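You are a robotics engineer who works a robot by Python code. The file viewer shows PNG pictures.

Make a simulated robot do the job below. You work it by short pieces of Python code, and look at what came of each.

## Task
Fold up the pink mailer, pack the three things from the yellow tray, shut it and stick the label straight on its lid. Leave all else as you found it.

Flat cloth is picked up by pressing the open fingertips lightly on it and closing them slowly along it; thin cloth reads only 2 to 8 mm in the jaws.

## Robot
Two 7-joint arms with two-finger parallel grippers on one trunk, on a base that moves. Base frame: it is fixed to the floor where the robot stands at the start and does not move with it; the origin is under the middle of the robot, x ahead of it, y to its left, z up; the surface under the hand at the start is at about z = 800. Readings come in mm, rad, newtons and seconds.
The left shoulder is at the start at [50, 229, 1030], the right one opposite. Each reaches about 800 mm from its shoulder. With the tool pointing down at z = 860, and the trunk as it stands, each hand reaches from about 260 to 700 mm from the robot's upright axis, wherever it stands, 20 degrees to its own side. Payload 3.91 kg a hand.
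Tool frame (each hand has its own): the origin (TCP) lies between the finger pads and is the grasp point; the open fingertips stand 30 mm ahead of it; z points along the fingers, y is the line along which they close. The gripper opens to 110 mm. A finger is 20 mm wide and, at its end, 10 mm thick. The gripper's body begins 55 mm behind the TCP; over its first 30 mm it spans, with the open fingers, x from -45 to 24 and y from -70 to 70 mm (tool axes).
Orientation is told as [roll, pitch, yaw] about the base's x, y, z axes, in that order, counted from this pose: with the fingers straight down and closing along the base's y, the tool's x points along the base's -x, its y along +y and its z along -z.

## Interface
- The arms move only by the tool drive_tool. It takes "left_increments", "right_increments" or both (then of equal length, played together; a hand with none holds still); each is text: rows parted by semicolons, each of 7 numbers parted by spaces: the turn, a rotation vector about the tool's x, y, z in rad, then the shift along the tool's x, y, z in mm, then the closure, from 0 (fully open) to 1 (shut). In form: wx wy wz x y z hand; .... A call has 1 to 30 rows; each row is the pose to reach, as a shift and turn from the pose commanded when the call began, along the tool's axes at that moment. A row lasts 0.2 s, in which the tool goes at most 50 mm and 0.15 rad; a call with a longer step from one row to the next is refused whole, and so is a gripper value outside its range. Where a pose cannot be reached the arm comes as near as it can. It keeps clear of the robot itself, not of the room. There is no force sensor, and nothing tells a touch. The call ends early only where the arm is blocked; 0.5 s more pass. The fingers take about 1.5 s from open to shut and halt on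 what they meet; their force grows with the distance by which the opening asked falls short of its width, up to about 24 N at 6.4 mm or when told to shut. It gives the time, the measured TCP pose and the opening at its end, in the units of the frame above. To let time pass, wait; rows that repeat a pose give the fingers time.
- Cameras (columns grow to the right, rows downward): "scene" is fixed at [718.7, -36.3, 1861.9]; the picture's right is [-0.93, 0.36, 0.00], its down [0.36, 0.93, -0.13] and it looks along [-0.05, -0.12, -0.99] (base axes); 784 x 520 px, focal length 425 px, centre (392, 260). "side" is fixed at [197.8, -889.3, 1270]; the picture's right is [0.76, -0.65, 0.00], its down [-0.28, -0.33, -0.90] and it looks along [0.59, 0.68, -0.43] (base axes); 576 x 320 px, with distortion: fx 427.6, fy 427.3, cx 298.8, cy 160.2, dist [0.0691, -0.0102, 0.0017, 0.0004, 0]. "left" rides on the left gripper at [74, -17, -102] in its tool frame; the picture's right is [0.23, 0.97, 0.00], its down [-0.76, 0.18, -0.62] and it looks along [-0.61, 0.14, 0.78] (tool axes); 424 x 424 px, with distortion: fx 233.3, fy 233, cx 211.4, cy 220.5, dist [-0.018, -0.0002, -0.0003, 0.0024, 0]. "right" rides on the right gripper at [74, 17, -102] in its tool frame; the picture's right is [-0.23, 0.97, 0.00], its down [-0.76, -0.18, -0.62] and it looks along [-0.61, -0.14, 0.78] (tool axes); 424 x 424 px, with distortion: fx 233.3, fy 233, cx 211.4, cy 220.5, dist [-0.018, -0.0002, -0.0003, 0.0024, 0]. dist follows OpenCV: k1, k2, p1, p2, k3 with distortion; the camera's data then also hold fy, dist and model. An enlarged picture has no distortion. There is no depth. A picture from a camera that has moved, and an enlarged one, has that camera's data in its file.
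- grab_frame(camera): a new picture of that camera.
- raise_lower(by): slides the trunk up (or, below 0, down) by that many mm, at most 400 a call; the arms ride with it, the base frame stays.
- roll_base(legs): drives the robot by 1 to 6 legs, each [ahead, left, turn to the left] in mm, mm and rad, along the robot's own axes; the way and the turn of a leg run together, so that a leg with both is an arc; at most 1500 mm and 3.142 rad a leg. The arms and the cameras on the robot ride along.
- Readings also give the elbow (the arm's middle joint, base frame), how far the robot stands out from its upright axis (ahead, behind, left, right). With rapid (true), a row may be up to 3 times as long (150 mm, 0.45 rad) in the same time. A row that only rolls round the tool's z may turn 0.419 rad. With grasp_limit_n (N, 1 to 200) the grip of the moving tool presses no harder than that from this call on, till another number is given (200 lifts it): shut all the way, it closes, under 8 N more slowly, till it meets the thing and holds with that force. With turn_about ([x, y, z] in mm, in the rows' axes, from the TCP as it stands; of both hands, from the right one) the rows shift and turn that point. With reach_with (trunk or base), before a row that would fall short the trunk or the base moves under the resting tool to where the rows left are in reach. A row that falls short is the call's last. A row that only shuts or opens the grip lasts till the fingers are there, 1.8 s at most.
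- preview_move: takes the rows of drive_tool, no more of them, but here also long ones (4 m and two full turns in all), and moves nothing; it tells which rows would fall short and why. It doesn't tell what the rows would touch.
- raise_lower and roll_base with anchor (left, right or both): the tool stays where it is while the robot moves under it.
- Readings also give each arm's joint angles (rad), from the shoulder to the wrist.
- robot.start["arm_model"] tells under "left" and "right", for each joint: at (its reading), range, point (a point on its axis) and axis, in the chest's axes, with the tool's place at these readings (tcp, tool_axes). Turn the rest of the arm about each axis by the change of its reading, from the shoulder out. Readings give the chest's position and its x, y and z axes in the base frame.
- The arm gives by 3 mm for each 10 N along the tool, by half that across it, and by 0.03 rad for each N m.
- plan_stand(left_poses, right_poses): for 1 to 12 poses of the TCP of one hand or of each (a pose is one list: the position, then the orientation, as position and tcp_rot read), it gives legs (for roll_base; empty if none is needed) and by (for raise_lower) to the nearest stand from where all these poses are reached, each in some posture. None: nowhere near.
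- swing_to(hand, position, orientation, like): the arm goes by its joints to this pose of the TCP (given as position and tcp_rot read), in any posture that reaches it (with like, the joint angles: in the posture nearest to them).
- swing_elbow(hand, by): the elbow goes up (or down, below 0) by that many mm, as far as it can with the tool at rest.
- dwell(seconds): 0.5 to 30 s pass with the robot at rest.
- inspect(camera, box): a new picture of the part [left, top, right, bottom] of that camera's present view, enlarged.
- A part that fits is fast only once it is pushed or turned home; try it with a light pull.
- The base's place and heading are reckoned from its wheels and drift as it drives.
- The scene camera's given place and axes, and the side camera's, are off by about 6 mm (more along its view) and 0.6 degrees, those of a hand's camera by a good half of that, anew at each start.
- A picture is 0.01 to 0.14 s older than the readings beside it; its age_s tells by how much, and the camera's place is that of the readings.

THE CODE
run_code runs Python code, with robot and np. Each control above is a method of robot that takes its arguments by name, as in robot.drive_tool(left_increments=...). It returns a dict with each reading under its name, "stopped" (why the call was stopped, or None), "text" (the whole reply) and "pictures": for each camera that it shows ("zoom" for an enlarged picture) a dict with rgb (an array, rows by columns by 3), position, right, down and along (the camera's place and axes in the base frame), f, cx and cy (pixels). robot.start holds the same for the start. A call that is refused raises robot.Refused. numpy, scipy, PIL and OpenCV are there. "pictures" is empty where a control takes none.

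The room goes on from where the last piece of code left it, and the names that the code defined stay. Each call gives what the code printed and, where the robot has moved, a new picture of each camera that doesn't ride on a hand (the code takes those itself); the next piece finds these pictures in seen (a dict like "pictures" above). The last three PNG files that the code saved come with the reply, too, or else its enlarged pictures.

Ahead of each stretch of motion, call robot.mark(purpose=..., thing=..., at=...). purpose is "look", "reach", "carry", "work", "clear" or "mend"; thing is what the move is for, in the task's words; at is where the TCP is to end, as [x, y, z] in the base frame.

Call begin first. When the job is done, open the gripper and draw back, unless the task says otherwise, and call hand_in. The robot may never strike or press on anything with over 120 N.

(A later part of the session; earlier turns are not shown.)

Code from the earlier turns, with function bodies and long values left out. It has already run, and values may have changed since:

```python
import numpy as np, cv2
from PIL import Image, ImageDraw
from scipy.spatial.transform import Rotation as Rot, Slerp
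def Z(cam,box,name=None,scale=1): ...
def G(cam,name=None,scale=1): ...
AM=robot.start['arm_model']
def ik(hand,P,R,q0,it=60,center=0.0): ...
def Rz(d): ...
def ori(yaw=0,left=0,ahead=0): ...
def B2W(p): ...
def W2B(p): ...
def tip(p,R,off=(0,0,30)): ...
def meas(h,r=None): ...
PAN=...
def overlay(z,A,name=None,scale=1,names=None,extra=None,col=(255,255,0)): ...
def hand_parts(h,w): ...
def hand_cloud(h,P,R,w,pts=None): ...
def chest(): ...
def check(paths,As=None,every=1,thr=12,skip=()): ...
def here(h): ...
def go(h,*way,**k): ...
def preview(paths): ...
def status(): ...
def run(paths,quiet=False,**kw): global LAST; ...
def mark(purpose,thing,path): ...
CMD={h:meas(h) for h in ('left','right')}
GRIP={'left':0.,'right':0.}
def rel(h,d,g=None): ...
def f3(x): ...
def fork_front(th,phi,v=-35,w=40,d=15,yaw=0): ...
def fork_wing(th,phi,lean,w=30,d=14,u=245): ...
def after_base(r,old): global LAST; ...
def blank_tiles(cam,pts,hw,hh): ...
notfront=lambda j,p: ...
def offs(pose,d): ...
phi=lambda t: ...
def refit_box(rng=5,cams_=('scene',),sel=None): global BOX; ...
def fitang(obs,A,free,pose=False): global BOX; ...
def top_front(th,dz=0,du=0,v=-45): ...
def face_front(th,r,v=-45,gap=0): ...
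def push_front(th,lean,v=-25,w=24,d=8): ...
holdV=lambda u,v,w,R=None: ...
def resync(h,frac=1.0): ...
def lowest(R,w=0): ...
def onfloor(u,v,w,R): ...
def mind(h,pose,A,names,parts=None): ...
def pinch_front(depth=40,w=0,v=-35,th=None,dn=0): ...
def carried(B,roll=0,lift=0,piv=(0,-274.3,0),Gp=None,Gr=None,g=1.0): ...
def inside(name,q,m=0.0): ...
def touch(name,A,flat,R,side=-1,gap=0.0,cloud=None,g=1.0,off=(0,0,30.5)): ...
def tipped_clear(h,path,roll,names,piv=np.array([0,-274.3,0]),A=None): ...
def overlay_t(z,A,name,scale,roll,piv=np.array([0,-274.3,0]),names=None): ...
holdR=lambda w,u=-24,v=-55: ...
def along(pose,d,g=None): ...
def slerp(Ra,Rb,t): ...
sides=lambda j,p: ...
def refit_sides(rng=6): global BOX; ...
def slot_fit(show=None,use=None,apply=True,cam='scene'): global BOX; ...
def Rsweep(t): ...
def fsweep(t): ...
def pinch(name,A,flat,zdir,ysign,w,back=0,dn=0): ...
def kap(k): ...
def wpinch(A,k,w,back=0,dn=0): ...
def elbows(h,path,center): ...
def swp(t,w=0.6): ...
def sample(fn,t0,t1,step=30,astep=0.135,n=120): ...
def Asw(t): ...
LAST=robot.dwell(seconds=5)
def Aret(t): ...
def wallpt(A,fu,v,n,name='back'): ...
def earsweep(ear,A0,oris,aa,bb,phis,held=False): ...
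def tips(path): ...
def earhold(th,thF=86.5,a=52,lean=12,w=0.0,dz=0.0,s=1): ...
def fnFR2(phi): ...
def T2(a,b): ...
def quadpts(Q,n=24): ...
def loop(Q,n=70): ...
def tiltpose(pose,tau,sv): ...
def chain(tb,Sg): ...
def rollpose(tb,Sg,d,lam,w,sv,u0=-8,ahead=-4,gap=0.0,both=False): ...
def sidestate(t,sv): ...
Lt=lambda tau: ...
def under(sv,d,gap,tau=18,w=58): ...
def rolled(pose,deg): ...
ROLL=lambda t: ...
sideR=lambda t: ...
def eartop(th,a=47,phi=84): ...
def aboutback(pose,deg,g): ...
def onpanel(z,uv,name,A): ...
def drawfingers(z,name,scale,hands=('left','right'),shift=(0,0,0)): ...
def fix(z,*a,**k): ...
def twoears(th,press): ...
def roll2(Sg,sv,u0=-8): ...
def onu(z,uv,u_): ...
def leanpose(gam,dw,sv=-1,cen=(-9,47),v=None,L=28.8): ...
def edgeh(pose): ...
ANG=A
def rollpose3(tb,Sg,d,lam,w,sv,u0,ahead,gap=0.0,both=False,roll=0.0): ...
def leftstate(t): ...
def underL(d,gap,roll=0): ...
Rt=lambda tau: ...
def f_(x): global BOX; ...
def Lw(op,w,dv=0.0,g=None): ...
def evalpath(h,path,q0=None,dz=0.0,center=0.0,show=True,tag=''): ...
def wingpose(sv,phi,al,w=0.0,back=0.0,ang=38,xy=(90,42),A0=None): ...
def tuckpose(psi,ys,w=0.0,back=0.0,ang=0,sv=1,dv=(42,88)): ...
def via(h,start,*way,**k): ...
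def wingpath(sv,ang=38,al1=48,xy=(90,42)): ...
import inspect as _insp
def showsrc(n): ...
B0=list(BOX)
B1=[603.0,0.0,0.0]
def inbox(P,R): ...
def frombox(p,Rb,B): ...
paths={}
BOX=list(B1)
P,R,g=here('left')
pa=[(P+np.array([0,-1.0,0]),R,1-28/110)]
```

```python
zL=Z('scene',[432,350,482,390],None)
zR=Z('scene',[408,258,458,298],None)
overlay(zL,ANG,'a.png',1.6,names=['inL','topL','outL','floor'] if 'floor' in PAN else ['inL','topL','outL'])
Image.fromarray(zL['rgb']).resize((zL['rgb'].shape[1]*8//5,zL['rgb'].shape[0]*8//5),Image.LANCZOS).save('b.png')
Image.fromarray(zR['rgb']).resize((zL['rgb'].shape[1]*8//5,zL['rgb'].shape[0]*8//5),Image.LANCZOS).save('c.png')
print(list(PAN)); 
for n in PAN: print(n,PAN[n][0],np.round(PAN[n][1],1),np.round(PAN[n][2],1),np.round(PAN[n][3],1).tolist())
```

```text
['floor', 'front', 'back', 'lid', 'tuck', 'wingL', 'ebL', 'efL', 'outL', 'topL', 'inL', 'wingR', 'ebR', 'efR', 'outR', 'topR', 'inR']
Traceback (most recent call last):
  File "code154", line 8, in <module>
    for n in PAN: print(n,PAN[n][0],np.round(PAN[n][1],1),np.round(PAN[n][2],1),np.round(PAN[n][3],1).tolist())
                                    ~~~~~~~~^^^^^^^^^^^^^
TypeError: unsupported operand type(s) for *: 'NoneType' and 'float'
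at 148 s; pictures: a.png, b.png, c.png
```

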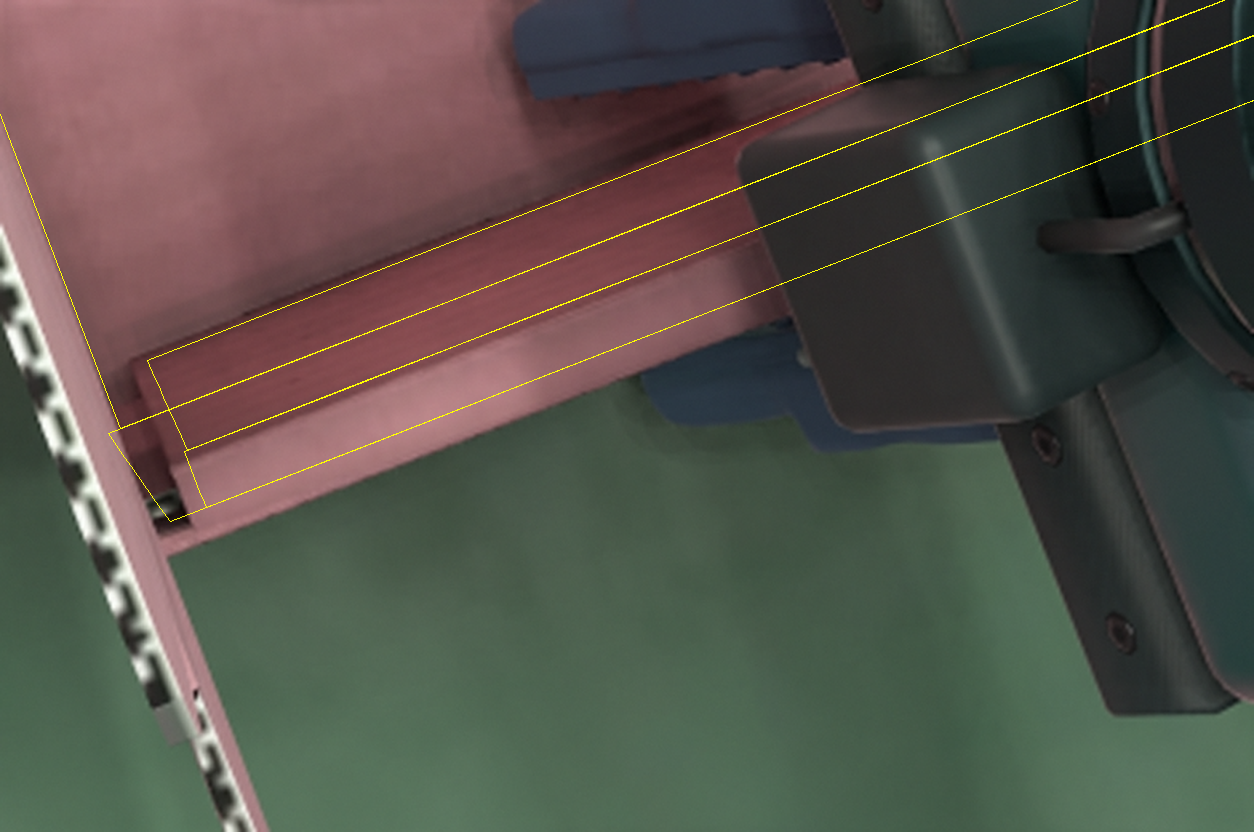

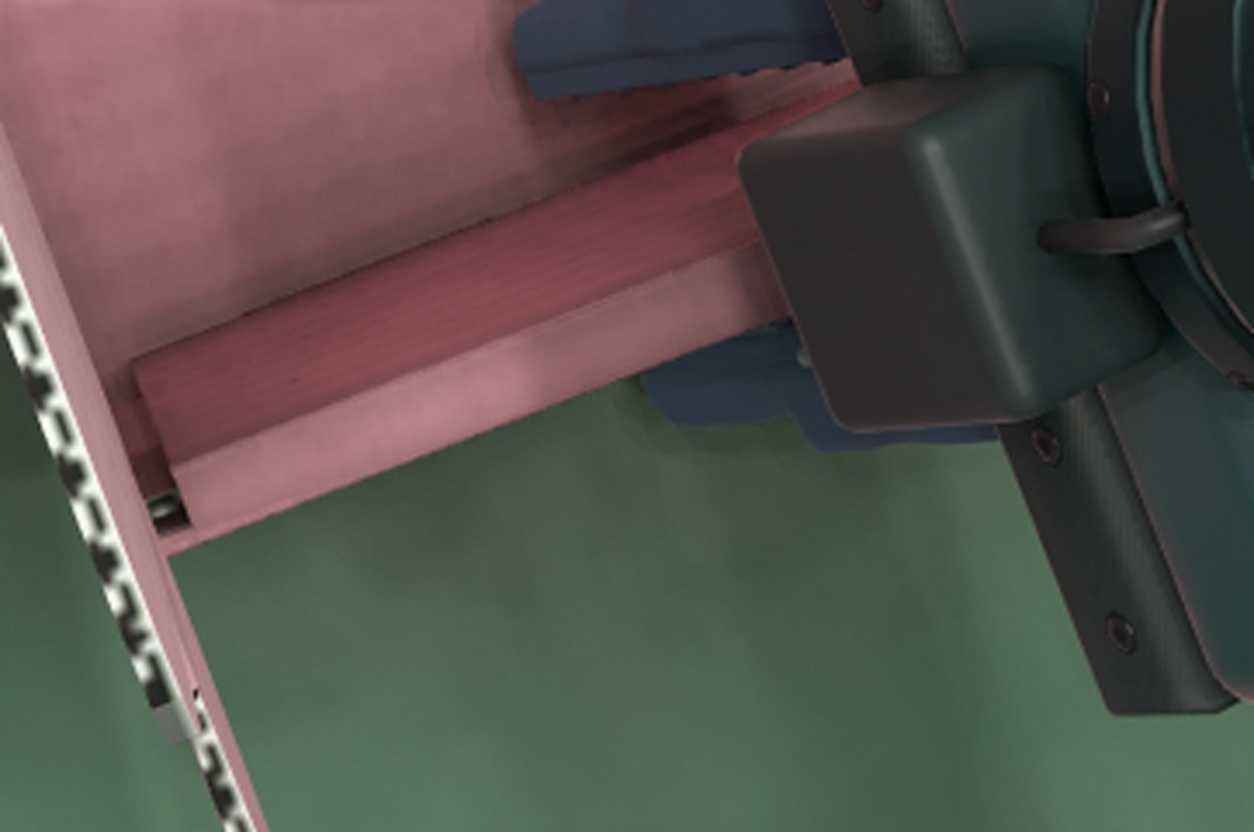

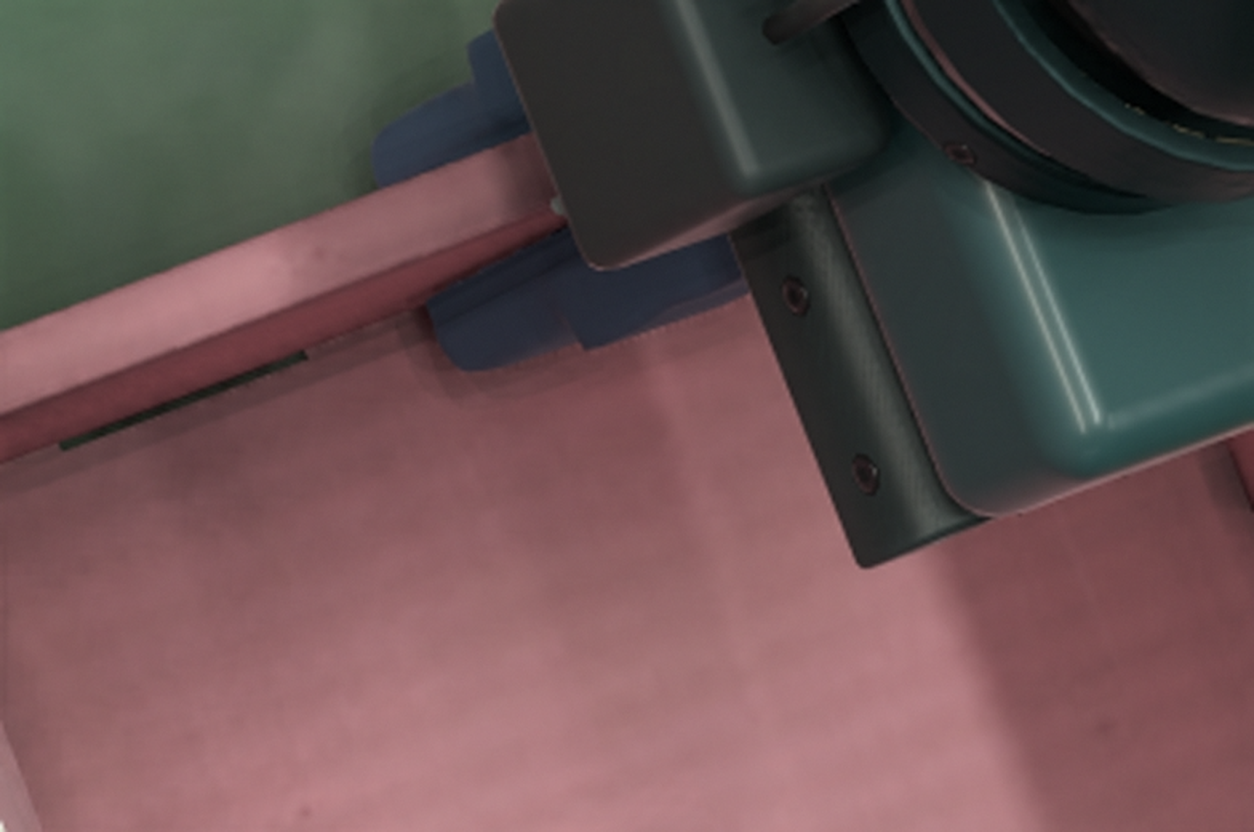

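```python
for n in PAN:
    if n in('lid','tuck','wingL','wingR','front','inL'): print(n,PAN[n][:3],np.round(PAN[n][3],1).tolist())
zs=Z('scene',[370,235,530,420],None)
zd=Z('side',[110,30,290,220],None)
overlay(zs,ANG,'a.png',2.2); overlay(zd,ANG,'b.png',2.4)
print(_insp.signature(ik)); print({h:np.round(AM[h]['range'],2).tolist() for h in AM})
print({k:(np.round(p.min(0)).tolist(),np.round(p.max(0)).tolist(),r) for k,(p,r) in hand_parts('left',20).items()} if isinstance(list(hand_parts('left',20).values())[0],tuple) else hand_parts('left',20).keys())
```

```text
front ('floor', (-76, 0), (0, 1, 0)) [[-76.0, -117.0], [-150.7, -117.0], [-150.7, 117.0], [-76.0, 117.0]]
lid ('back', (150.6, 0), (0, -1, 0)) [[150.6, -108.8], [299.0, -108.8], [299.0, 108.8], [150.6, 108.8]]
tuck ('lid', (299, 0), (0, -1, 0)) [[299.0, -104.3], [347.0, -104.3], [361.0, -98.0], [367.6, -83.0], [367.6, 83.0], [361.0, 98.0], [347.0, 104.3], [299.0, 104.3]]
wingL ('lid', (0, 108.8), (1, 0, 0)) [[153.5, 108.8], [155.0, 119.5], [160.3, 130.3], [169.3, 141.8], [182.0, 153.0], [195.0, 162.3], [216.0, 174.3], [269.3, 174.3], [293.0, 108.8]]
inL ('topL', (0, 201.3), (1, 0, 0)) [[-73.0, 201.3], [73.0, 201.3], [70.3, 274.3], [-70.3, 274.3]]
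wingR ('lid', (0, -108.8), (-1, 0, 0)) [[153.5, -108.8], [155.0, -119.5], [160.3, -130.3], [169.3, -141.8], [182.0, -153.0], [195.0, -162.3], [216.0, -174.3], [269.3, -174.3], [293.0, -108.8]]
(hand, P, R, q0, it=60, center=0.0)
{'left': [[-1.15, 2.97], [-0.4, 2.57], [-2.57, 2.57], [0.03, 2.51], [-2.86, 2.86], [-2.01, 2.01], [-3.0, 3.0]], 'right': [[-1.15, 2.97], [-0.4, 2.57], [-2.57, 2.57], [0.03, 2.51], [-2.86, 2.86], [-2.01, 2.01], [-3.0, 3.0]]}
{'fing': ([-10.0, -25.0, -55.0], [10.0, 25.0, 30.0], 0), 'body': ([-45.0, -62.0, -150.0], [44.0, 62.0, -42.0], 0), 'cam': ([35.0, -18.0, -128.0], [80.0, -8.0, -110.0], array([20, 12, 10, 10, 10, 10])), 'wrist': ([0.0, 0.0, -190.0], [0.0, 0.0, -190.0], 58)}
at 148 s; pictures: a.png, b.png
```

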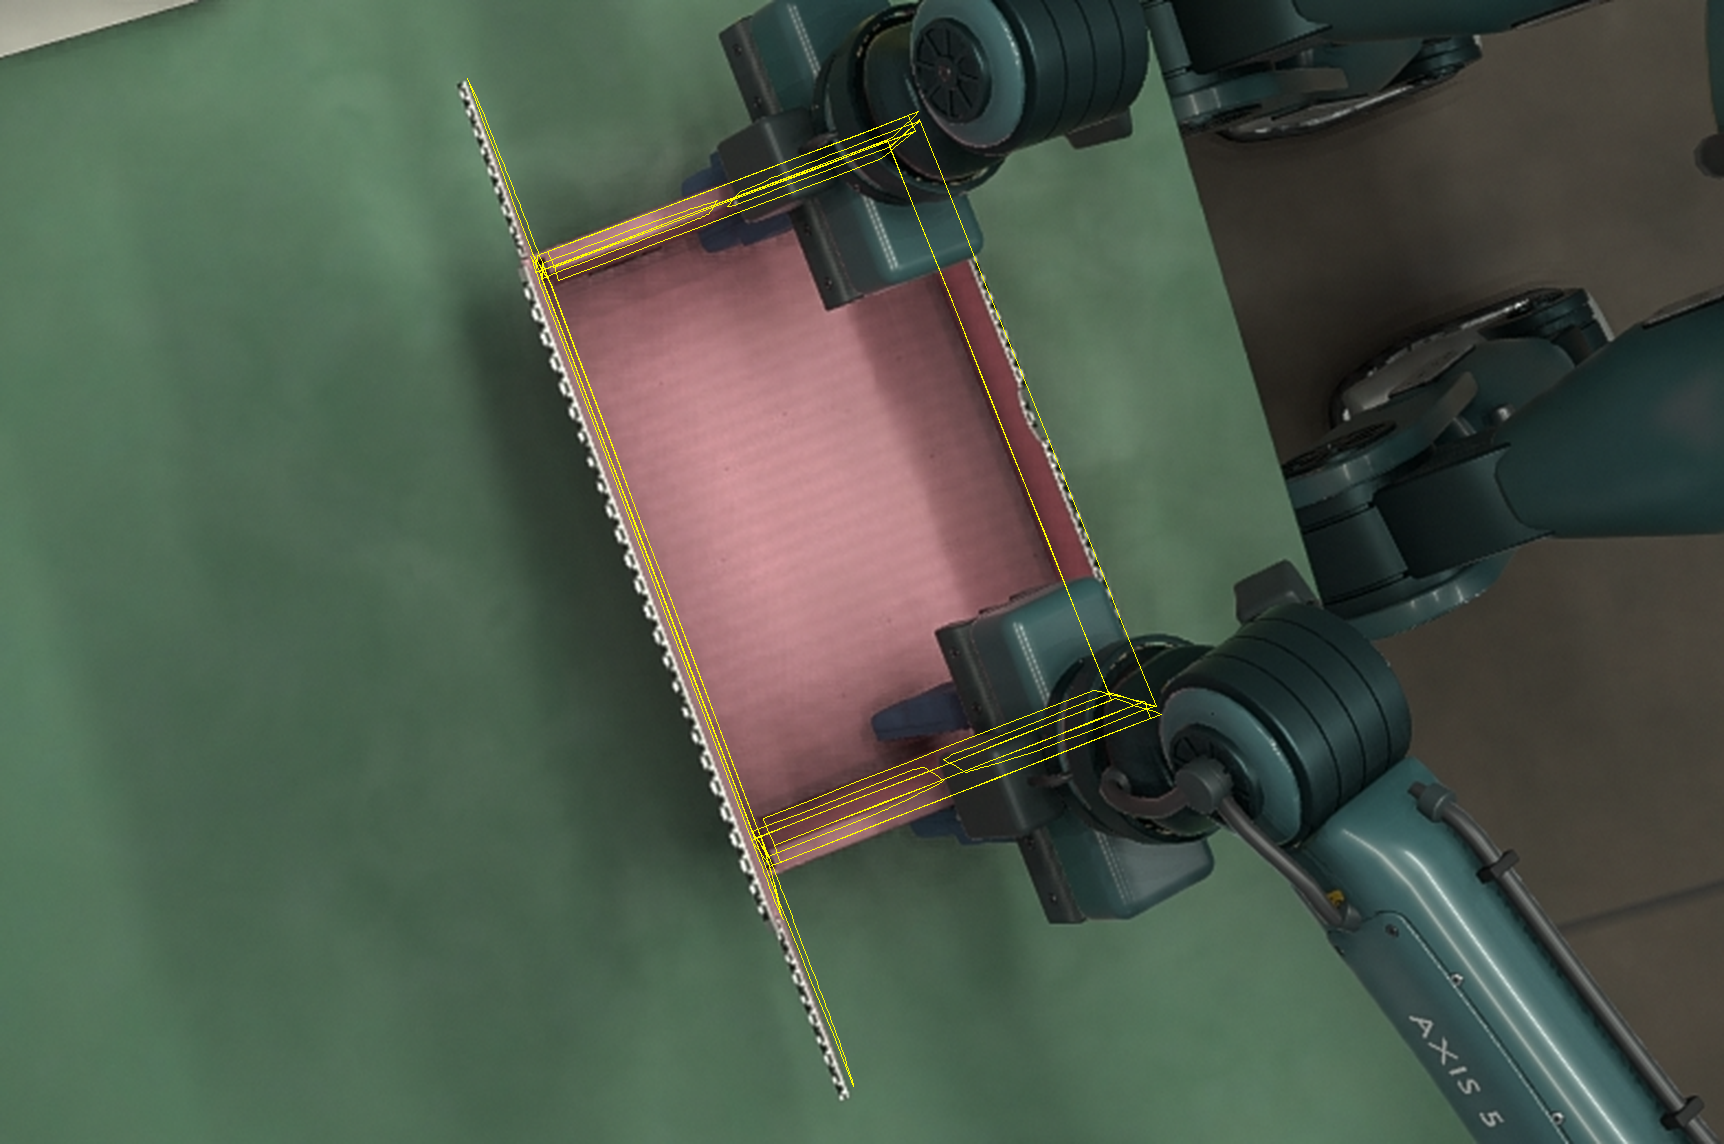

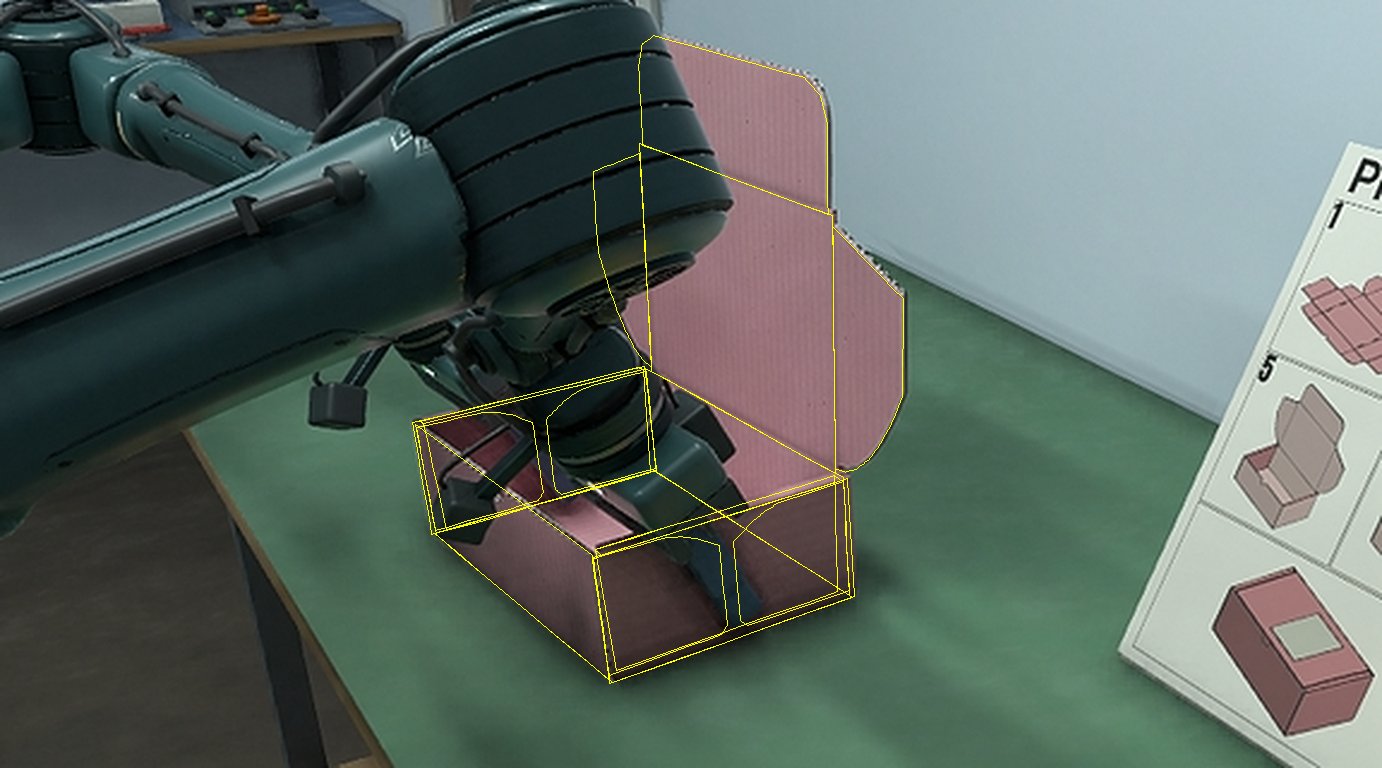

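```python
ANG['lid']=-3.2
def wingpose(sv,phi,al,w=0.0,back=0.0,ang=48,xy=(82,42),A0=None,ys=None):
    n='wingL' if sv>0 else 'wingR'; A=dict(A0 or ANG); A[n]=phi; A['lid']=180-A['back']-al
    return pinch(n,A,(150.6+xy[0],sv*(108.8+xy[1])),(-np.sin(np.radians(ang)),-sv*np.cos(np.radians(ang))),-sv if ys is None else ys,w,back=back)
AL0=180-ANG['back']-ANG['lid']; print(AL0)
def wpath(sv,ys,**k):
    p=[wingpose(sv,0,AL0,30,60,ys=ys,**k),wingpose(sv,0,AL0,30,0,ys=ys,**k)]
    p+=[wingpose(sv,f,AL0,0,0,ys=ys,**k) for f in np.linspace(0,95,12)]
    p+=[wingpose(sv,95,a,0,0,ys=ys,**k) for a in np.linspace(AL0,44,8)]
    return p
for dz in [0,60,120,180]:
    s=offs(here('left'),(0,0,dz))
    pa=via('left',s,tuckpose(0,1,30,70,25),tuckpose(0,1,30,0,25))+[tuckpose(p,1,0,0,25) for p in np.linspace(0,120,16)]
    q=evalpath('left',pa,dz=dz,center=0.02,tag=f'dz{dz} tuck')
    pb=via('left',pa[-1],tuckpose(120,1,50,60,25),wpath(1,None)[0])+wpath(1,None)
    evalpath('left',pb,q0=q,dz=dz,center=0.02,tag=f'dz{dz} wing')
    s=(*tip((0,-45,150),ori(0,0,-15)),0.5)
    q=evalpath('right',via('right',here('right'),s),dz=dz,center=0.02,show=False)
    for ys in (1,-1):
        w=wpath(-1,ys)
        evalpath('right',via('right',s,w[0])+w,q0=q,dz=dz,center=0.02,tag=f'dz{dz} wing ys{ys}')
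```

```text
93.7
dz0 tuck left margin (0.22, 'j6', 14) err 0.0 jump 0.22 elbow z 822.0 end [326.0, 396.0, 822.0] [0.56, 0.59, -0.33, 1.82, 2.02, -0.73, 0.18]
dz0 wing left margin (0.11, 'j6', 41) err 0.0 jump 0.24 elbow z 810.0 end [437.0, 379.0, 972.0] [1.36, 0.56, -1.9, 2.35, -0.34, -1.9, 1.83]
dz0 wing ys1 right margin (0.0, 'j7', 8) err 315.0 jump 0.6 elbow z 871.0 end [456.0, -239.0, 1159.0] [2.04, 0.07, -2.52, 2.35, -2.85, 1.92, -0.43]
dz0 wing ys-1 right margin (0.0, 'j5', 39) err 0.0 jump 0.3 elbow z 1082.0 end [457.0, -241.0, 1158.0] [2.03, 0.08, -2.51, 2.35, -2.85, 1.92, 2.7]
dz60 tuck left margin (0.32, 'j6', 13) err 0.0 jump 0.22 elbow z 855.0 end [303.0, 378.0, 855.0] [0.43, 0.51, -0.29, 1.75, 2.06, -0.8, -0.01]
dz60 wing left margin (0.19, 'j4', 39) err 0.0 jump 0.24 elbow z 847.0 end [399.0, 389.0, 953.0] [1.03, 0.6, -1.77, 2.23, -0.61, -1.77, 1.74]
dz60 wing ys1 right margin (0.0, 'j7', 8) err 272.8 jump 0.89 elbow z 1069.0 end [475.0, -218.0, 1164.0] [1.85, 0.0, -2.57, 2.23, -2.86, 1.98, -0.38]
dz60 wing ys-1 right margin (0.0, 'j5', 38) err 12.9 jump 0.33 elbow z 1110.0 end [475.0, -218.0, 1164.0] [1.85, 0.0, -2.57, 2.23, -2.86, 1.98, 2.76]
dz120 tuck left margin (0.41, 'j6', 13) err 0.0 jump 0.22 elbow z 893.0 end [284.0, 356.0, 893.0] [0.34, 0.43, -0.25, 1.65, 2.08, -0.88, -0.19]
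dz120 wing left margin (0.22, 'j6', 33) err 0.0 jump 0.24 elbow z 889.0 end [343.0, 389.0, 950.0] [0.7, 0.6, -1.58, 2.08, -0.84, -1.57, 1.71]
dz120 wing ys1 right margin (0.0, 'j7', 8) err 191.1 jump 0.66 elbow z 1147.0 end [482.0, -209.0, 1168.0] [1.67, -0.03, -2.57, 2.08, -2.86, 2.0, -0.39]
dz120 wing ys-1 right margin (0.0, 'j5', 37) err 34.6 jump 0.38 elbow z 1138.0 end [482.0, -209.0, 1168.0] [1.67, -0.03, -2.57, 2.08, -2.86, 2.0, 2.75]
dz180 tuck left margin (0.5, 'j6', 15) err 0.0 jump 0.22 elbow z 939.0 end [272.0, 332.0, 939.0] [0.28, 0.35, -0.21, 1.51, 2.1, -0.98, -0.37]
dz180 wing left margin (0.28, 'j6', 33) err 0.0 jump 0.25 elbow z 936.0 end [281.0, 374.0, 962.0] [0.39, 0.55, -1.35, 1.89, -1.06, -1.35, 1.74]
dz180 wing ys1 right margin (0.0, 'j7', 8) err 174.9 jump 1.41 elbow z 1176.0 end [479.0, -202.0, 1176.0] [1.5, -0.05, -2.57, 1.9, -2.86, 1.98, -0.4]
dz180 wing ys-1 right margin (0.0, 'j5', 36) err 55.4 jump 0.43 elbow z 1158.0 end [479.0, -202.0, 1176.0] [1.5, -0.05, -2.57, 1.9, -2.86, 1.98, 2.74]
at 148 s; pictures: none, as the robot has not moved
```

```python
def qpath(h,path,q0=None,dz=0.0,center=0.02):
    c,Rc=chest(); c=c+[0,0,dz]; q=np.array(LAST[h+'_joint angles'] if q0 is None else q0); out=[]
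    for P,R,g in path:
        q,e,a,pts=ik(h,(P-c)@Rc,Rc.T@R,q,20,center); out.append((q.copy(),e+200*a,pts@Rc.T+c))
    return out
for dz in [60,120]:
  for ang in [48,56]:
    s=(*tip((0,-45,150),ori(0,0,-15)),0.5)
    q=evalpath('right',via('right',here('right'),s),dz=dz,center=0.02,show=False)
    w=wpath(-1,-1,ang=ang); pa=via('right',s,w[0])
    o=qpath('right',pa+w,q,dz)
    print('dz',dz,'ang',ang)
    for i in [len(pa)+1,len(pa)+7,len(pa)+13]+list(range(len(pa)+16,len(o))):
        print('  ',i-len(pa),o[i][0].round(2).tolist(),round(o[i][1],1),o[i][2][3].round().tolist())
print(np.linspace(AL0,44,8).round())
for psi in [50,60,70]:
  for ang,xy in [(48,(82,42)),(56,(82,46)),(56,(75,46)),(62,(75,48)),(40,(90,42))]:
    A=dict(ANG,tuck=psi); out=[]
    for phi,al in [(45,AL0),(70,AL0),(95,AL0),(95,60),(92,50),(92,44)]:
        A.update(wingL=phi,wingR=phi,lid=180-A['back']-al)
        p=wingpose(1,phi,al,14,0,ang,xy)
        out.append((round(mind('left',p,A,['tuck','lid'])),round(mind('left',p,A,['front','topL','outL'])),round(min((W2B(pp)[:,2]-r).min() for pp,r in hand_cloud('left',p[0],p[1],14).values()))))
    print(psi,ang,xy,out)
```

```text
dz 60 ang 48
   1 [1.64, 0.71, -1.61, 1.18, -0.84, 1.33, -1.15] 0.0 [419.0, -415.0, 1111.0]
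   7 [1.84, 0.95, -1.8, 1.86, -1.44, 0.83, 0.1] 0.0 [363.0, -468.0, 1142.0]
   13 [1.9, 0.57, -1.81, 2.0, -2.02, 1.38, 1.58] 0.0 [430.0, -380.0, 1177.0]
   16 [1.85, 0.58, -1.9, 2.21, -2.4, 1.47, 1.86] 0.0 [433.0, -381.0, 1164.0]
   17 [1.81, 0.55, -1.97, 2.28, -2.6, 1.55, 1.99] 0.0 [439.0, -376.0, 1153.0]
   18 [1.77, 0.51, -2.06, 2.32, -2.8, 1.65, 2.09] 0.0 [447.0, -365.0, 1140.0]
   19 [1.9, 0.33, -2.33, 2.32, -2.86, 1.72, 2.4] 0.0 [459.0, -313.0, 1177.0]
   20 [1.94, 0.1, -2.53, 2.3, -2.86, 1.83, 2.68] 0.0 [467.0, -248.0, 1190.0]
   21 [1.85, 0.0, -2.57, 2.23, -2.86, 1.98, 2.76] 12.9 [475.0, -218.0, 1164.0]
dz 60 ang 56
   1 [1.7, 0.67, -1.65, 1.18, -0.93, 1.37, -1.08] 0.0 [426.0, -404.0, 1126.0]
   7 [1.86, 0.86, -1.79, 1.78, -1.38, 0.99, 0.09] 0.0 [381.0, -450.0, 1153.0]
   13 [1.95, 0.55, -1.83, 1.9, -1.82, 1.34, 1.47] 0.0 [429.0, -374.0, 1190.0]
   16 [1.92, 0.58, -1.9, 2.15, -2.19, 1.38, 1.78] 0.0 [427.0, -382.0, 1181.0]
   17 [1.89, 0.57, -1.95, 2.24, -2.39, 1.44, 1.91] 0.0 [432.0, -380.0, 1171.0]
   18 [1.84, 0.55, -2.02, 2.3, -2.6, 1.53, 2.04] 0.0 [439.0, -373.0, 1158.0]
   19 [1.78, 0.5, -2.1, 2.33, -2.8, 1.64, 2.14] 0.0 [448.0, -362.0, 1143.0]
   20 [1.9, 0.3, -2.36, 2.33, -2.86, 1.71, 2.45] 0.0 [461.0, -307.0, 1177.0]
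   21 [1.93, 0.08, -2.55, 2.29, -2.86, 1.82, 2.73] 0.0 [468.0, -240.0, 1187.0]
dz 120 ang 48
   1 [1.51, 0.71, -1.57, 1.18, -0.89, 1.27, -1.21] 0.0 [419.0, -415.0, 1138.0]
   7 [1.68, 0.95, -1.79, 1.87, -1.58, 0.74, 0.12] 0.0 [368.0, -468.0, 1171.0]
   13 [1.67, 0.58, -1.75, 2.0, -2.23, 1.41, 1.6] 0.0 [441.0, -382.0, 1177.0]
   16 [1.62, 0.58, -1.88, 2.18, -2.61, 1.5, 1.86] 0.0 [441.0, -382.0, 1161.0]
   17 [1.58, 0.56, -1.97, 2.23, -2.82, 1.58, 1.97] 0.0 [445.0, -376.0, 1149.0]
   18 [1.79, 0.35, -2.32, 2.24, -2.86, 1.61, 2.35] 0.0 [464.0, -322.0, 1205.0]
   19 [1.86, 0.11, -2.54, 2.22, -2.86, 1.71, 2.67] 0.0 [473.0, -252.0, 1226.0]
   20 [1.77, 0.03, -2.57, 2.16, -2.86, 1.86, 2.73] 15.5 [479.0, -226.0, 1198.0]
   21 [1.67, -0.03, -2.57, 2.08, -2.86, 2.0, 2.75] 34.6 [482.0, -209.0, 1168.0]
dz 120 ang 56
   1 [1.57, 0.67, -1.61, 1.19, -1.0, 1.3, -1.12] 0.0 [427.0, -405.0, 1153.0]
   7 [1.71, 0.87, -1.77, 1.79, -1.52, 0.91, 0.11] 0.0 [385.0, -452.0, 1179.0]
   13 [1.75, 0.56, -1.79, 1.91, -2.01, 1.35, 1.51] 0.0 [441.0, -377.0, 1197.0]
   16 [1.7, 0.58, -1.88, 2.13, -2.39, 1.41, 1.8] 0.0 [439.0, -383.0, 1184.0]
   17 [1.66, 0.57, -1.95, 2.2, -2.6, 1.48, 1.92] 0.0 [442.0, -380.0, 1171.0]
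   18 [1.61, 0.55, -2.02, 2.24, -2.81, 1.57, 2.03] 0.0 [446.0, -373.0, 1156.0]
   19 [1.79, 0.33, -2.35, 2.25, -2.86, 1.6, 2.4] 0.0 [465.0, -316.0, 1207.0]
   20 [1.85, 0.09, -2.57, 2.22, -2.86, 1.7, 2.71] 0.6 [475.0, -246.0, 1222.0]
   21 [1.74, 0.03, -2.57, 2.15, -2.86, 1.86, 2.74] 19.0 [480.0, -225.0, 1191.0]
[94. 87. 80. 72. 65. 58. 51. 44.]
50 48 (82, 42) [(34, 78, 152), (29, 77, 154), (18, 76, 154), (18, 38, 74), (20, 24, 32), (20, 15, 8)]
50 56 (82, 46) [(37, 80, 154), (19, 78, 155), (9, 78, 155), (9, 37, 94), (10, 22, 51), (10, 12, 26)]
50 56 (75, 46) [(37, 73, 147), (22, 71, 148), (12, 71, 148), (12, 31, 88), (14, 16, 46), (14, 7, 21)]
50 62 (75, 48) [(28, 74, 148), (14, 72, 149), (4, 72, 149), (4, 30, 104), (5, 15, 61), (5, 6, 36)]
50 40 (90, 42) [(35, 85, 159), (35, 83, 160), (29, 83, 161), (29, 45, 59), (30, 26, 18), (30, 14, -6)]
60 48 (82, 42) [(34, 78, 152), (23, 77, 154), (8, 76, 154), (8, 38, 74), (9, 24, 32), (9, 15, 8)]
60 56 (82, 46) [(36, 80, 154), (14, 78, 155), (0, 78, 155), (0, 37, 94), (0, 22, 51), (0, 12, 26)]
60 56 (75, 46) [(35, 73, 147), (14, 71, 148), (1, 71, 148), (1, 31, 88), (3, 16, 46), (3, 7, 21)]
60 62 (75, 48) [(27, 74, 148), (7, 72, 149), (-1, 72, 149), (-1, 30, 104), (-1, 15, 61), (-1, 6, 36)]
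60 40 (90, 42) [(35, 85, 159), (35, 83, 160), (21, 83, 161), (21, 45, 59), (22, 26, 18), (22, 14, -6)]
70 48 (82, 42) [(34, 78, 152), (22, 77, 154), (8, 76, 154), (8, 38, 74), (9, 24, 32), (9, 15, 8)]
70 56 (82, 46) [(37, 80, 154), (17, 78, 155), (5, 78, 155), (5, 37, 94), (6, 22, 51), (6, 12, 26)]
70 56 (75, 46) [(35, 73, 147), (13, 71, 148), (1, 71, 148), (1, 31, 88), (1, 16, 46), (1, 7, 21)]
70 62 (75, 48) [(28, 74, 148), (10, 72, 149), (0, 72, 149), (0, 30, 104), (1, 15, 61), (1, 6, 36)]
70 40 (90, 42) [(35, 85, 159), (35, 83, 160), (19, 83, 161), (19, 45, 59), (21, 26, 18), (21, 14, -6)]
at 148 s; pictures: none, as the robot has not moved
```

```python
P=meas('left')[0]+[0,0,120]
robot.mark(purpose='clear',thing='pink mailer',at=[round(float(x)) for x in P])
r=robot.raise_lower(by=120,anchor='right')
print(r['stopped']); print(r['text'][:600])
LAST=r
for h in ['left','right']: resync(h)
status(); print(chest()[0])
zs=Z('scene',[370,235,530,420],None)
zd=Z('side',[110,30,290,220],None)
overlay(zs,ANG,'a.png',2.0); overlay(zd,ANG,'b.png',2.0)
zl=G('left','c.png',2)
```

```text
None
clock: 150.3
left_position: [598.3, 114.1, 959.7]
left_tcp_rot: [-0.004, -0.456, 0.001]
left_gripper_width: 28.2
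left_joint angles: [1.679, 0.646, -1.77, 2.004, 1.136, -1.33, 1.442]
left_elbow: [426.9, 400.6, 1176.2]
right_position: [591.7, -118.0, 844.0]
right_tcp_rot: [-0.001, -0.452, -0.003]
right_gripper_width: 9.0
right_joint angles: [1.754, 0.459, -2.264, 1.925, -2.183, 0.956, -1.381]
right_elbow: [453.4, -353.6, 1190.6]
trunk travel left (down, up): [-374.0, 129.0]
robot x, y, heading: [117.5, 1.1, 0.002]
stands out: [499.0, 295.0, 463.0, 422.0]
chest position: [121.4, -1.0, 1151.9]
che
left tip [  8.5 114.  132.9] meas-cmd [0. 0. 0.] [-0. -0. -0.] w 28.2 q [1.68, 0.65, -1.77, 2.0, 1.14, -1.33, 1.44]
right tip [   1.8 -118.1   17.1] meas-cmd [0. 0. 0.] [-0.  0. -0.] w 9.0 q [1.75, 0.46, -2.26, 1.92, -2.18, 0.96, -1.38]
[ 121.4   -1.  1151.9]
at 150 s; pictures: scene, side, a.png, b.png, c.png
```

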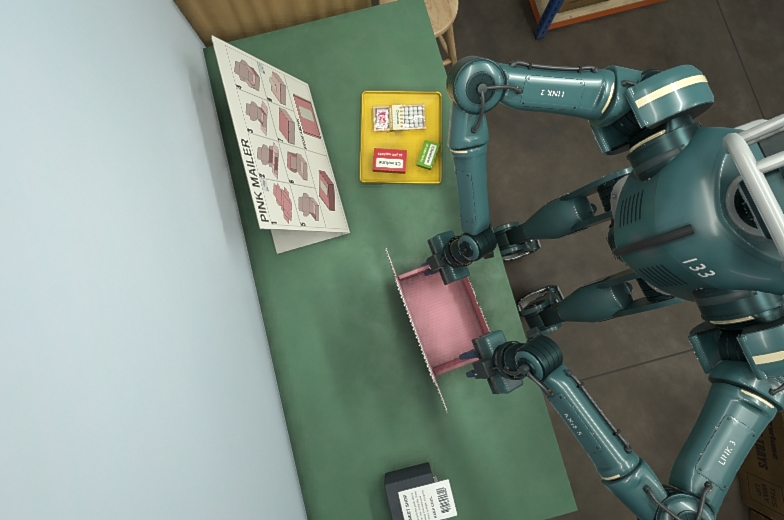

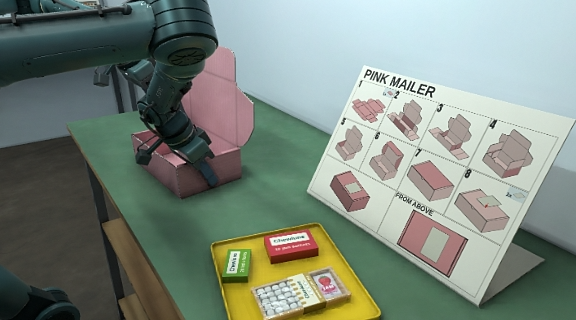

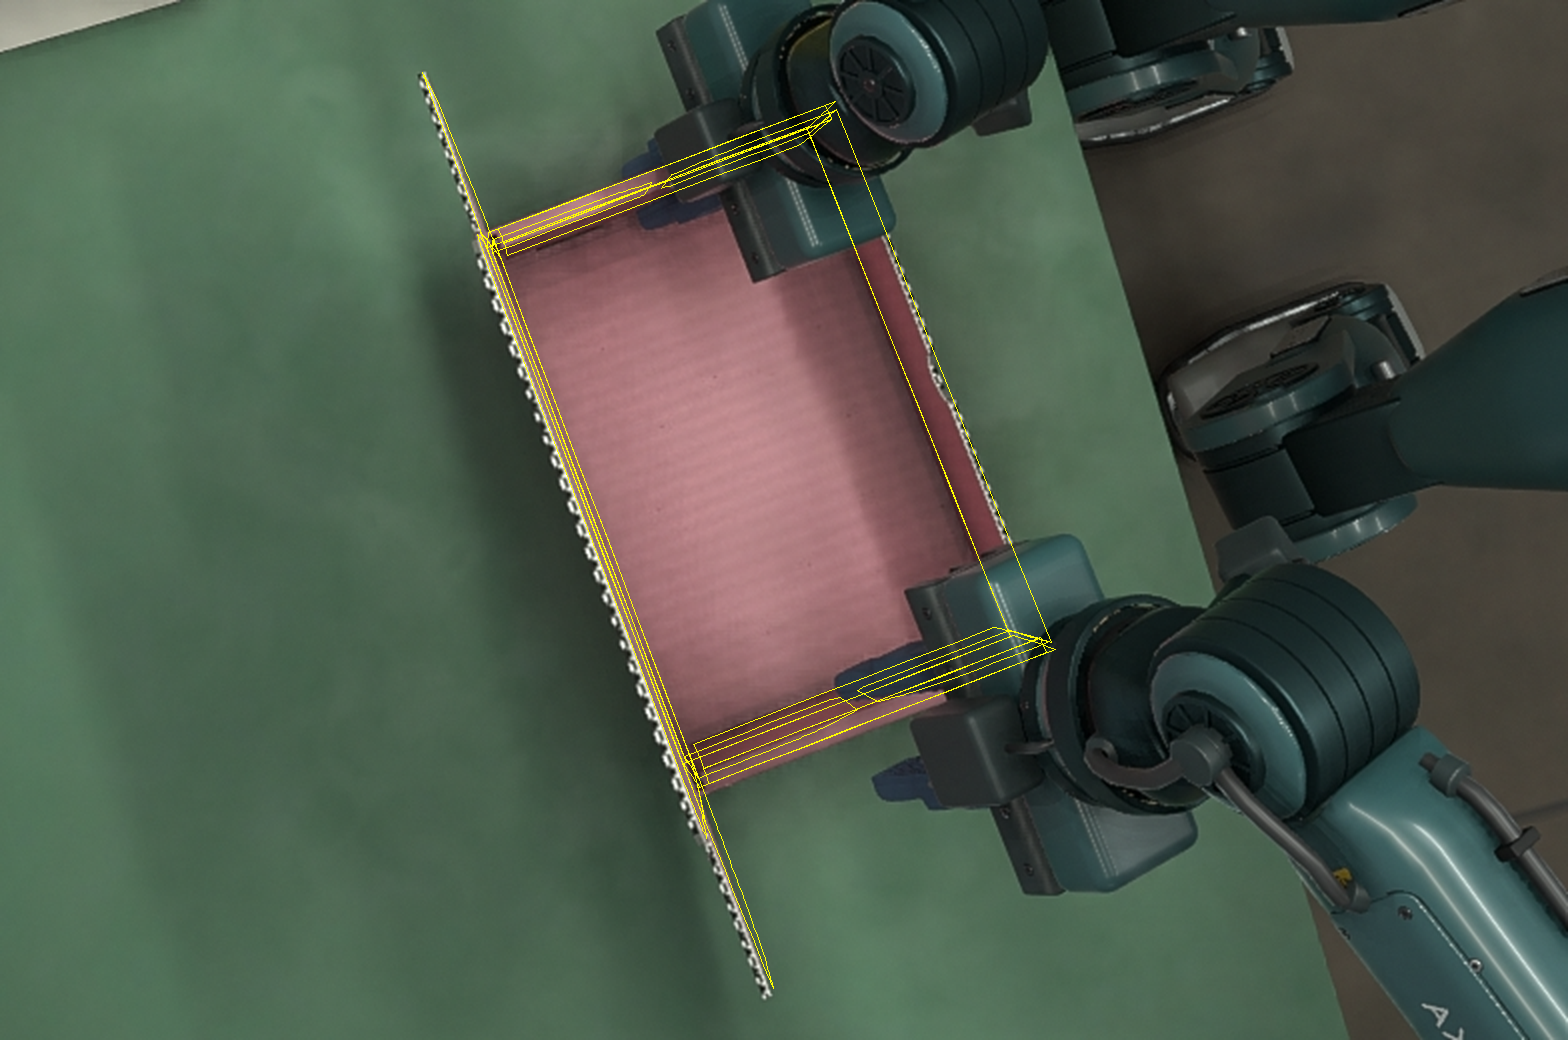

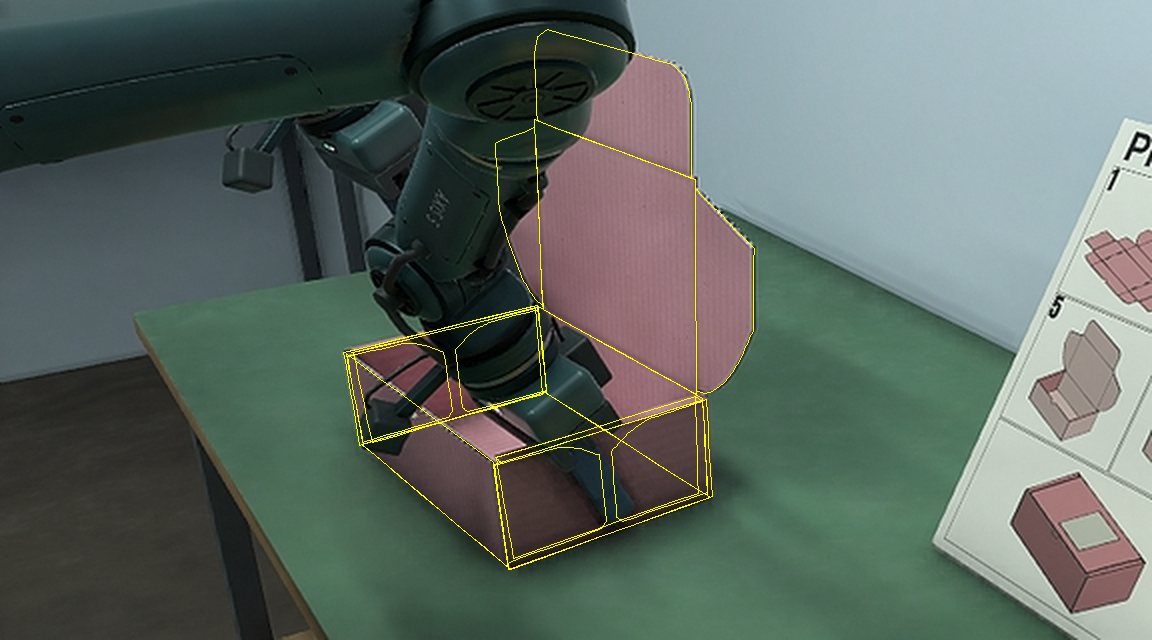

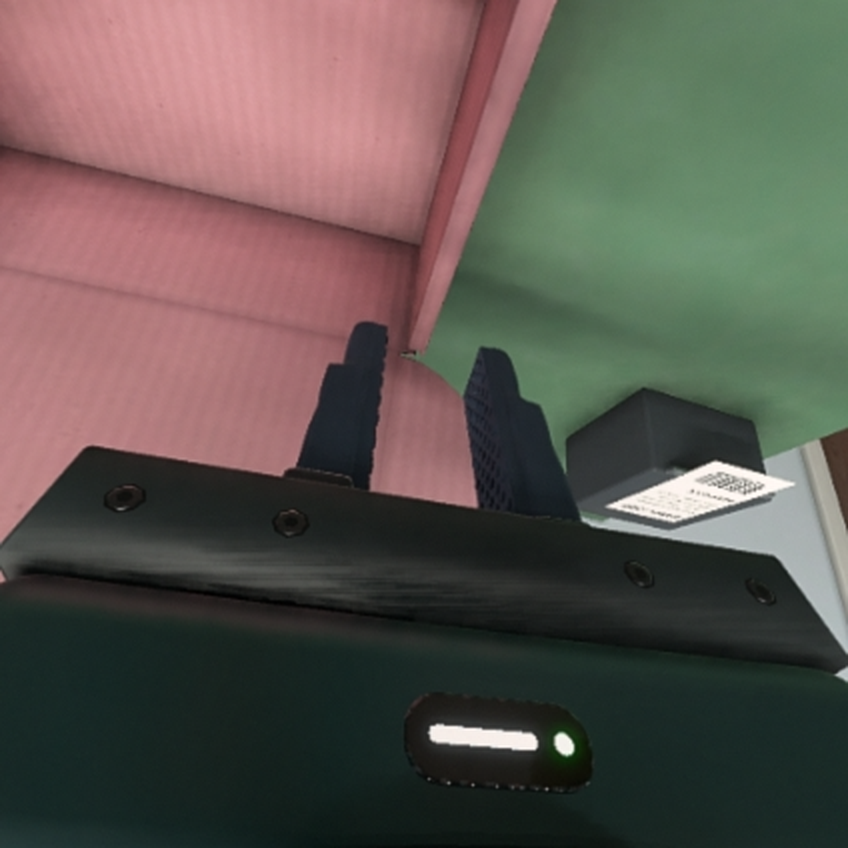

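```python
LAB=[Z('left',[275,180,405,280],'a.png',2.5)]
BOX=[603.2,0.6,0.0]
TG=dict(ys=1,ang=25)
def TP(psi,w,back=0): return tuckpose(psi,1,w,back,25)
pre=TP(0,30,45)
mid=(*tip((30,170,225),Rot.from_rotvec(0.55*Rot.from_matrix(pre[1]@CMD['left'][1].T).as_rotvec()).as_matrix()@CMD['left'][1]),1-30/110)
p1=go('left',mid,pre,step=40,astep=0.14)
print(len(p1)); tips(p1)
check({'left':p1})
p2=[TP(0,30,20),TP(0,30,0),TP(0,0,0)]
fold,ts=sample(lambda t:TP(t,0),0,122,astep=0.13)
p=p1+p2+fold
As=[ANG]*(len(p1)+3)+[dict(ANG,tuck=t) for t in ts]
check({'left':p},As)
preview({'left':p})
```

```text
18
[[8, 122, 140], [9, 131, 149], [10, 141, 158], [11, 149, 167], [13, 157, 177], [15, 163, 187], [18, 167, 198], [22, 170, 208], [26, 171, 218], [31, 170, 227], [37, 167, 236], [43, 163, 245], [51, 159, 253], [59, 154, 261], [67, 148, 268], [75, 142, 275], [83, 135, 280], [90, 129, 285]]
reach {'left': (np.float64(0.31), 'j5', 17)}
close: {'right fing floor': (10.4, 0), 'right fing ebR': (-0.5, 17), 'right fing efR': (-0.5, 17), 'right fing outR': (-0.2, 0), 'right fing topR': (-1.1, 17), 'right fing inR': (-1.1, 17), 'right body efR': (2.1, 0), 'right body outR': (0.4, 17), 'right body topR': (-0.8, 0), 'right body inR': (-0.1, 0)}
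reach {'left': (np.float64(0.31), 'j5', 17)}
close: {'left fing tuck': (-1.1, 37), 'right fing floor': (10.4, 0), 'right fing ebR': (-0.5, 37), 'right fing efR': (-0.5, 37), 'right fing outR': (-0.2, 0), 'right fing topR': (-1.1, 37), 'right fing inR': (-1.1, 37), 'right body efR': (2.1, 0), 'right body outR': (0.4, 37), 'right body topR': (-0.8, 0), 'right body inR': (-0.1, 0)}
every row is in reach
at 150 s; pictures: scene, side, a.png
```

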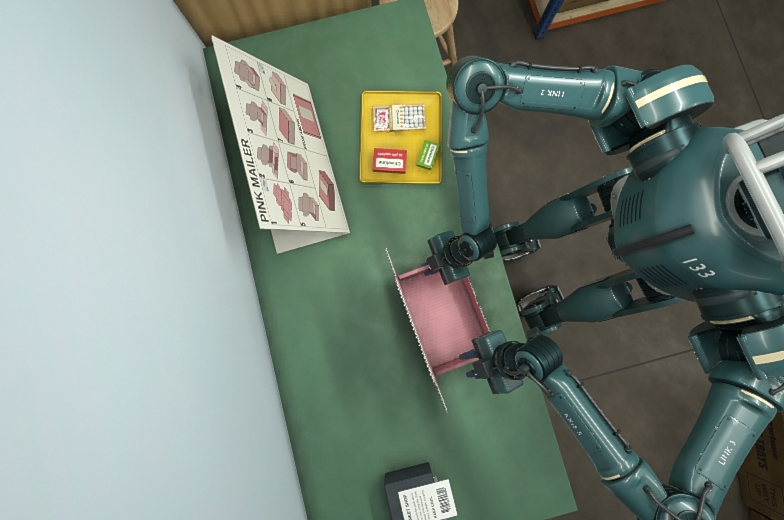

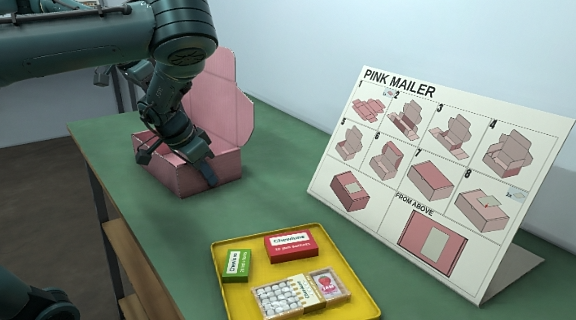

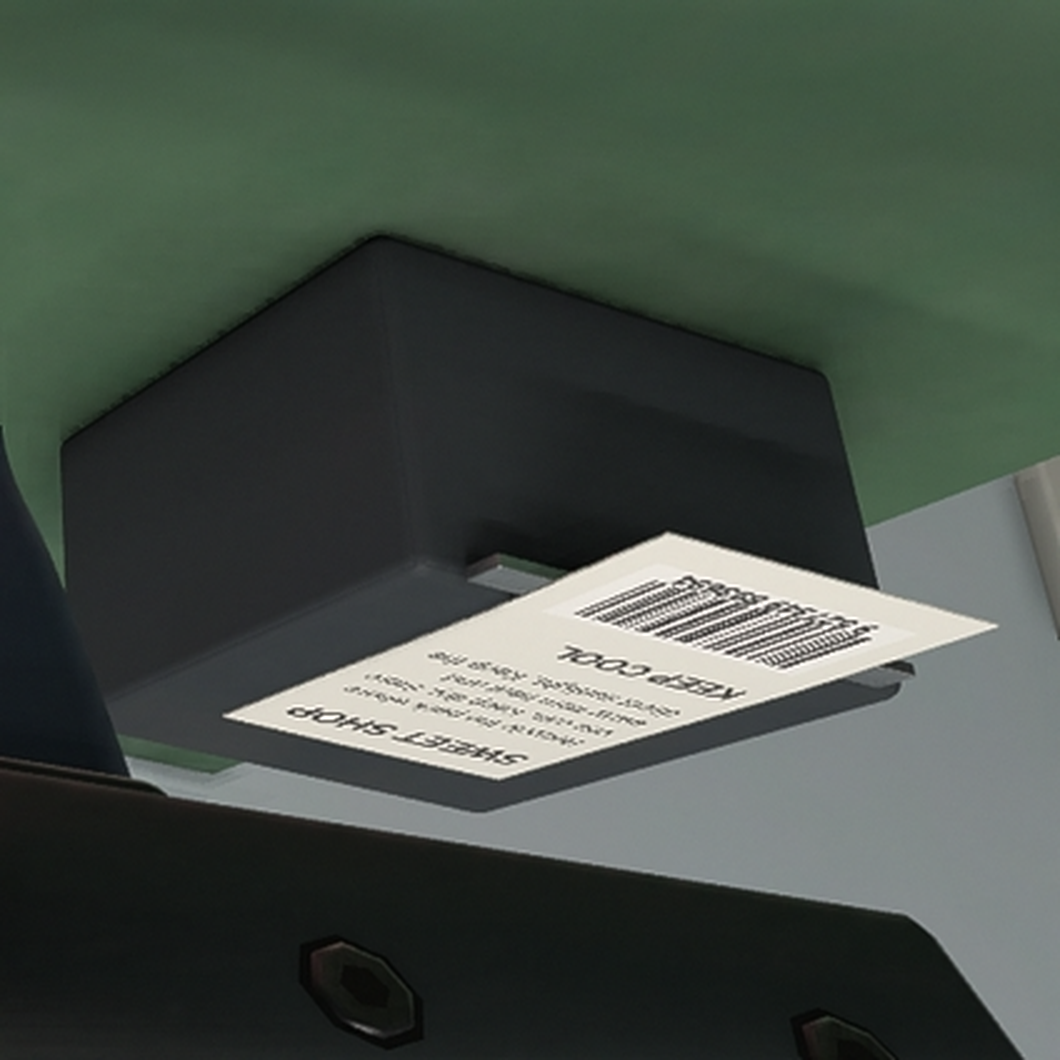

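```python
LABOBS=[(LAB[0],np.array([[667,532],[998,626],[500,779],[222,716]])/2.5)]
def chk(paths,As=None,thr=12,skip=(),hands=None):
    import io,contextlib
    s=io.StringIO()
    with contextlib.redirect_stdout(s): check(paths,As,thr=thr,skip=skip)
    t=s.getvalue().split('\n'); print(t[0])
    for l in t[1:]:
        if l.startswith('close:'):
            d=eval(l[6:],{'np':np}); hs=hands or list(paths)
            print({k:(float(v[0]),v[1]) for k,v in d.items() if k.split()[0] in hs or not k.split()[0] in('left','right')})
        elif l: print(l)
def Rmid(Ra,Rb,f): return Rot.from_rotvec(f*Rot.from_matrix(Rb@Ra.T).as_rotvec()).as_matrix()@Ra
mid=(*tip((45,138,228),Rmid(CMD['left'][1],pre[1],0.55)),1-30/110)
p1=go('left',mid,pre,step=40,astep=0.14)
print(len(p1)); tips(p1)
chk({'left':p1},thr=25)
```

```text
18
[[11, 117, 141], [13, 121, 150], [16, 125, 159], [20, 129, 169], [23, 132, 180], [27, 135, 190], [32, 137, 201], [36, 139, 211], [41, 139, 221], [46, 138, 230], [52, 136, 239], [57, 135, 247], [63, 134, 256], [69, 132, 263], [74, 131, 270], [80, 130, 276], [85, 129, 281], [90, 129, 285]]
reach {'left': (np.float64(0.35), 'j5', 17)}
{'left fing tuck': (15.0, 13), 'left fing wingL': (22.9, 8)}
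at 150 s; pictures: none, as the robot has not moved
```

```python
pr=[rel('right',(0,0,-3)),rel('right',(0,0,-6))]
mark('reach','pink mailer tuck flap',p1)
run({'left':p1,'right':pr})
zl=G('left',None); overlay(zl,ANG,'a.png',2.4,names=['tuck','lid','wingL'])
zs=Z('scene',[410,340,490,430],None); overlay(zs,ANG,'b.png',2.0,names=['tuck','lid','wingL'])
```

```text
t 155.1 chest [121.1, 0.1, 1153.2]
left tip [ 90.4 129.1 284.1] meas-cmd [ 0.1  0.3 -0.6] [ 0.    -0.001  0.003] w 29.7 q [1.48, 0.72, -1.32, 1.12, 2.5, -1.32, 1.93]
right tip [   2.1 -118.6   17. ] meas-cmd [0.4 0.1 5.9] [-0.003 -0.002 -0.   ] w 9.0 q [1.7, 0.49, -2.21, 1.92, -2.2, 1.0, -1.42]
at 155 s; pictures: scene, side, a.png, b.png
```

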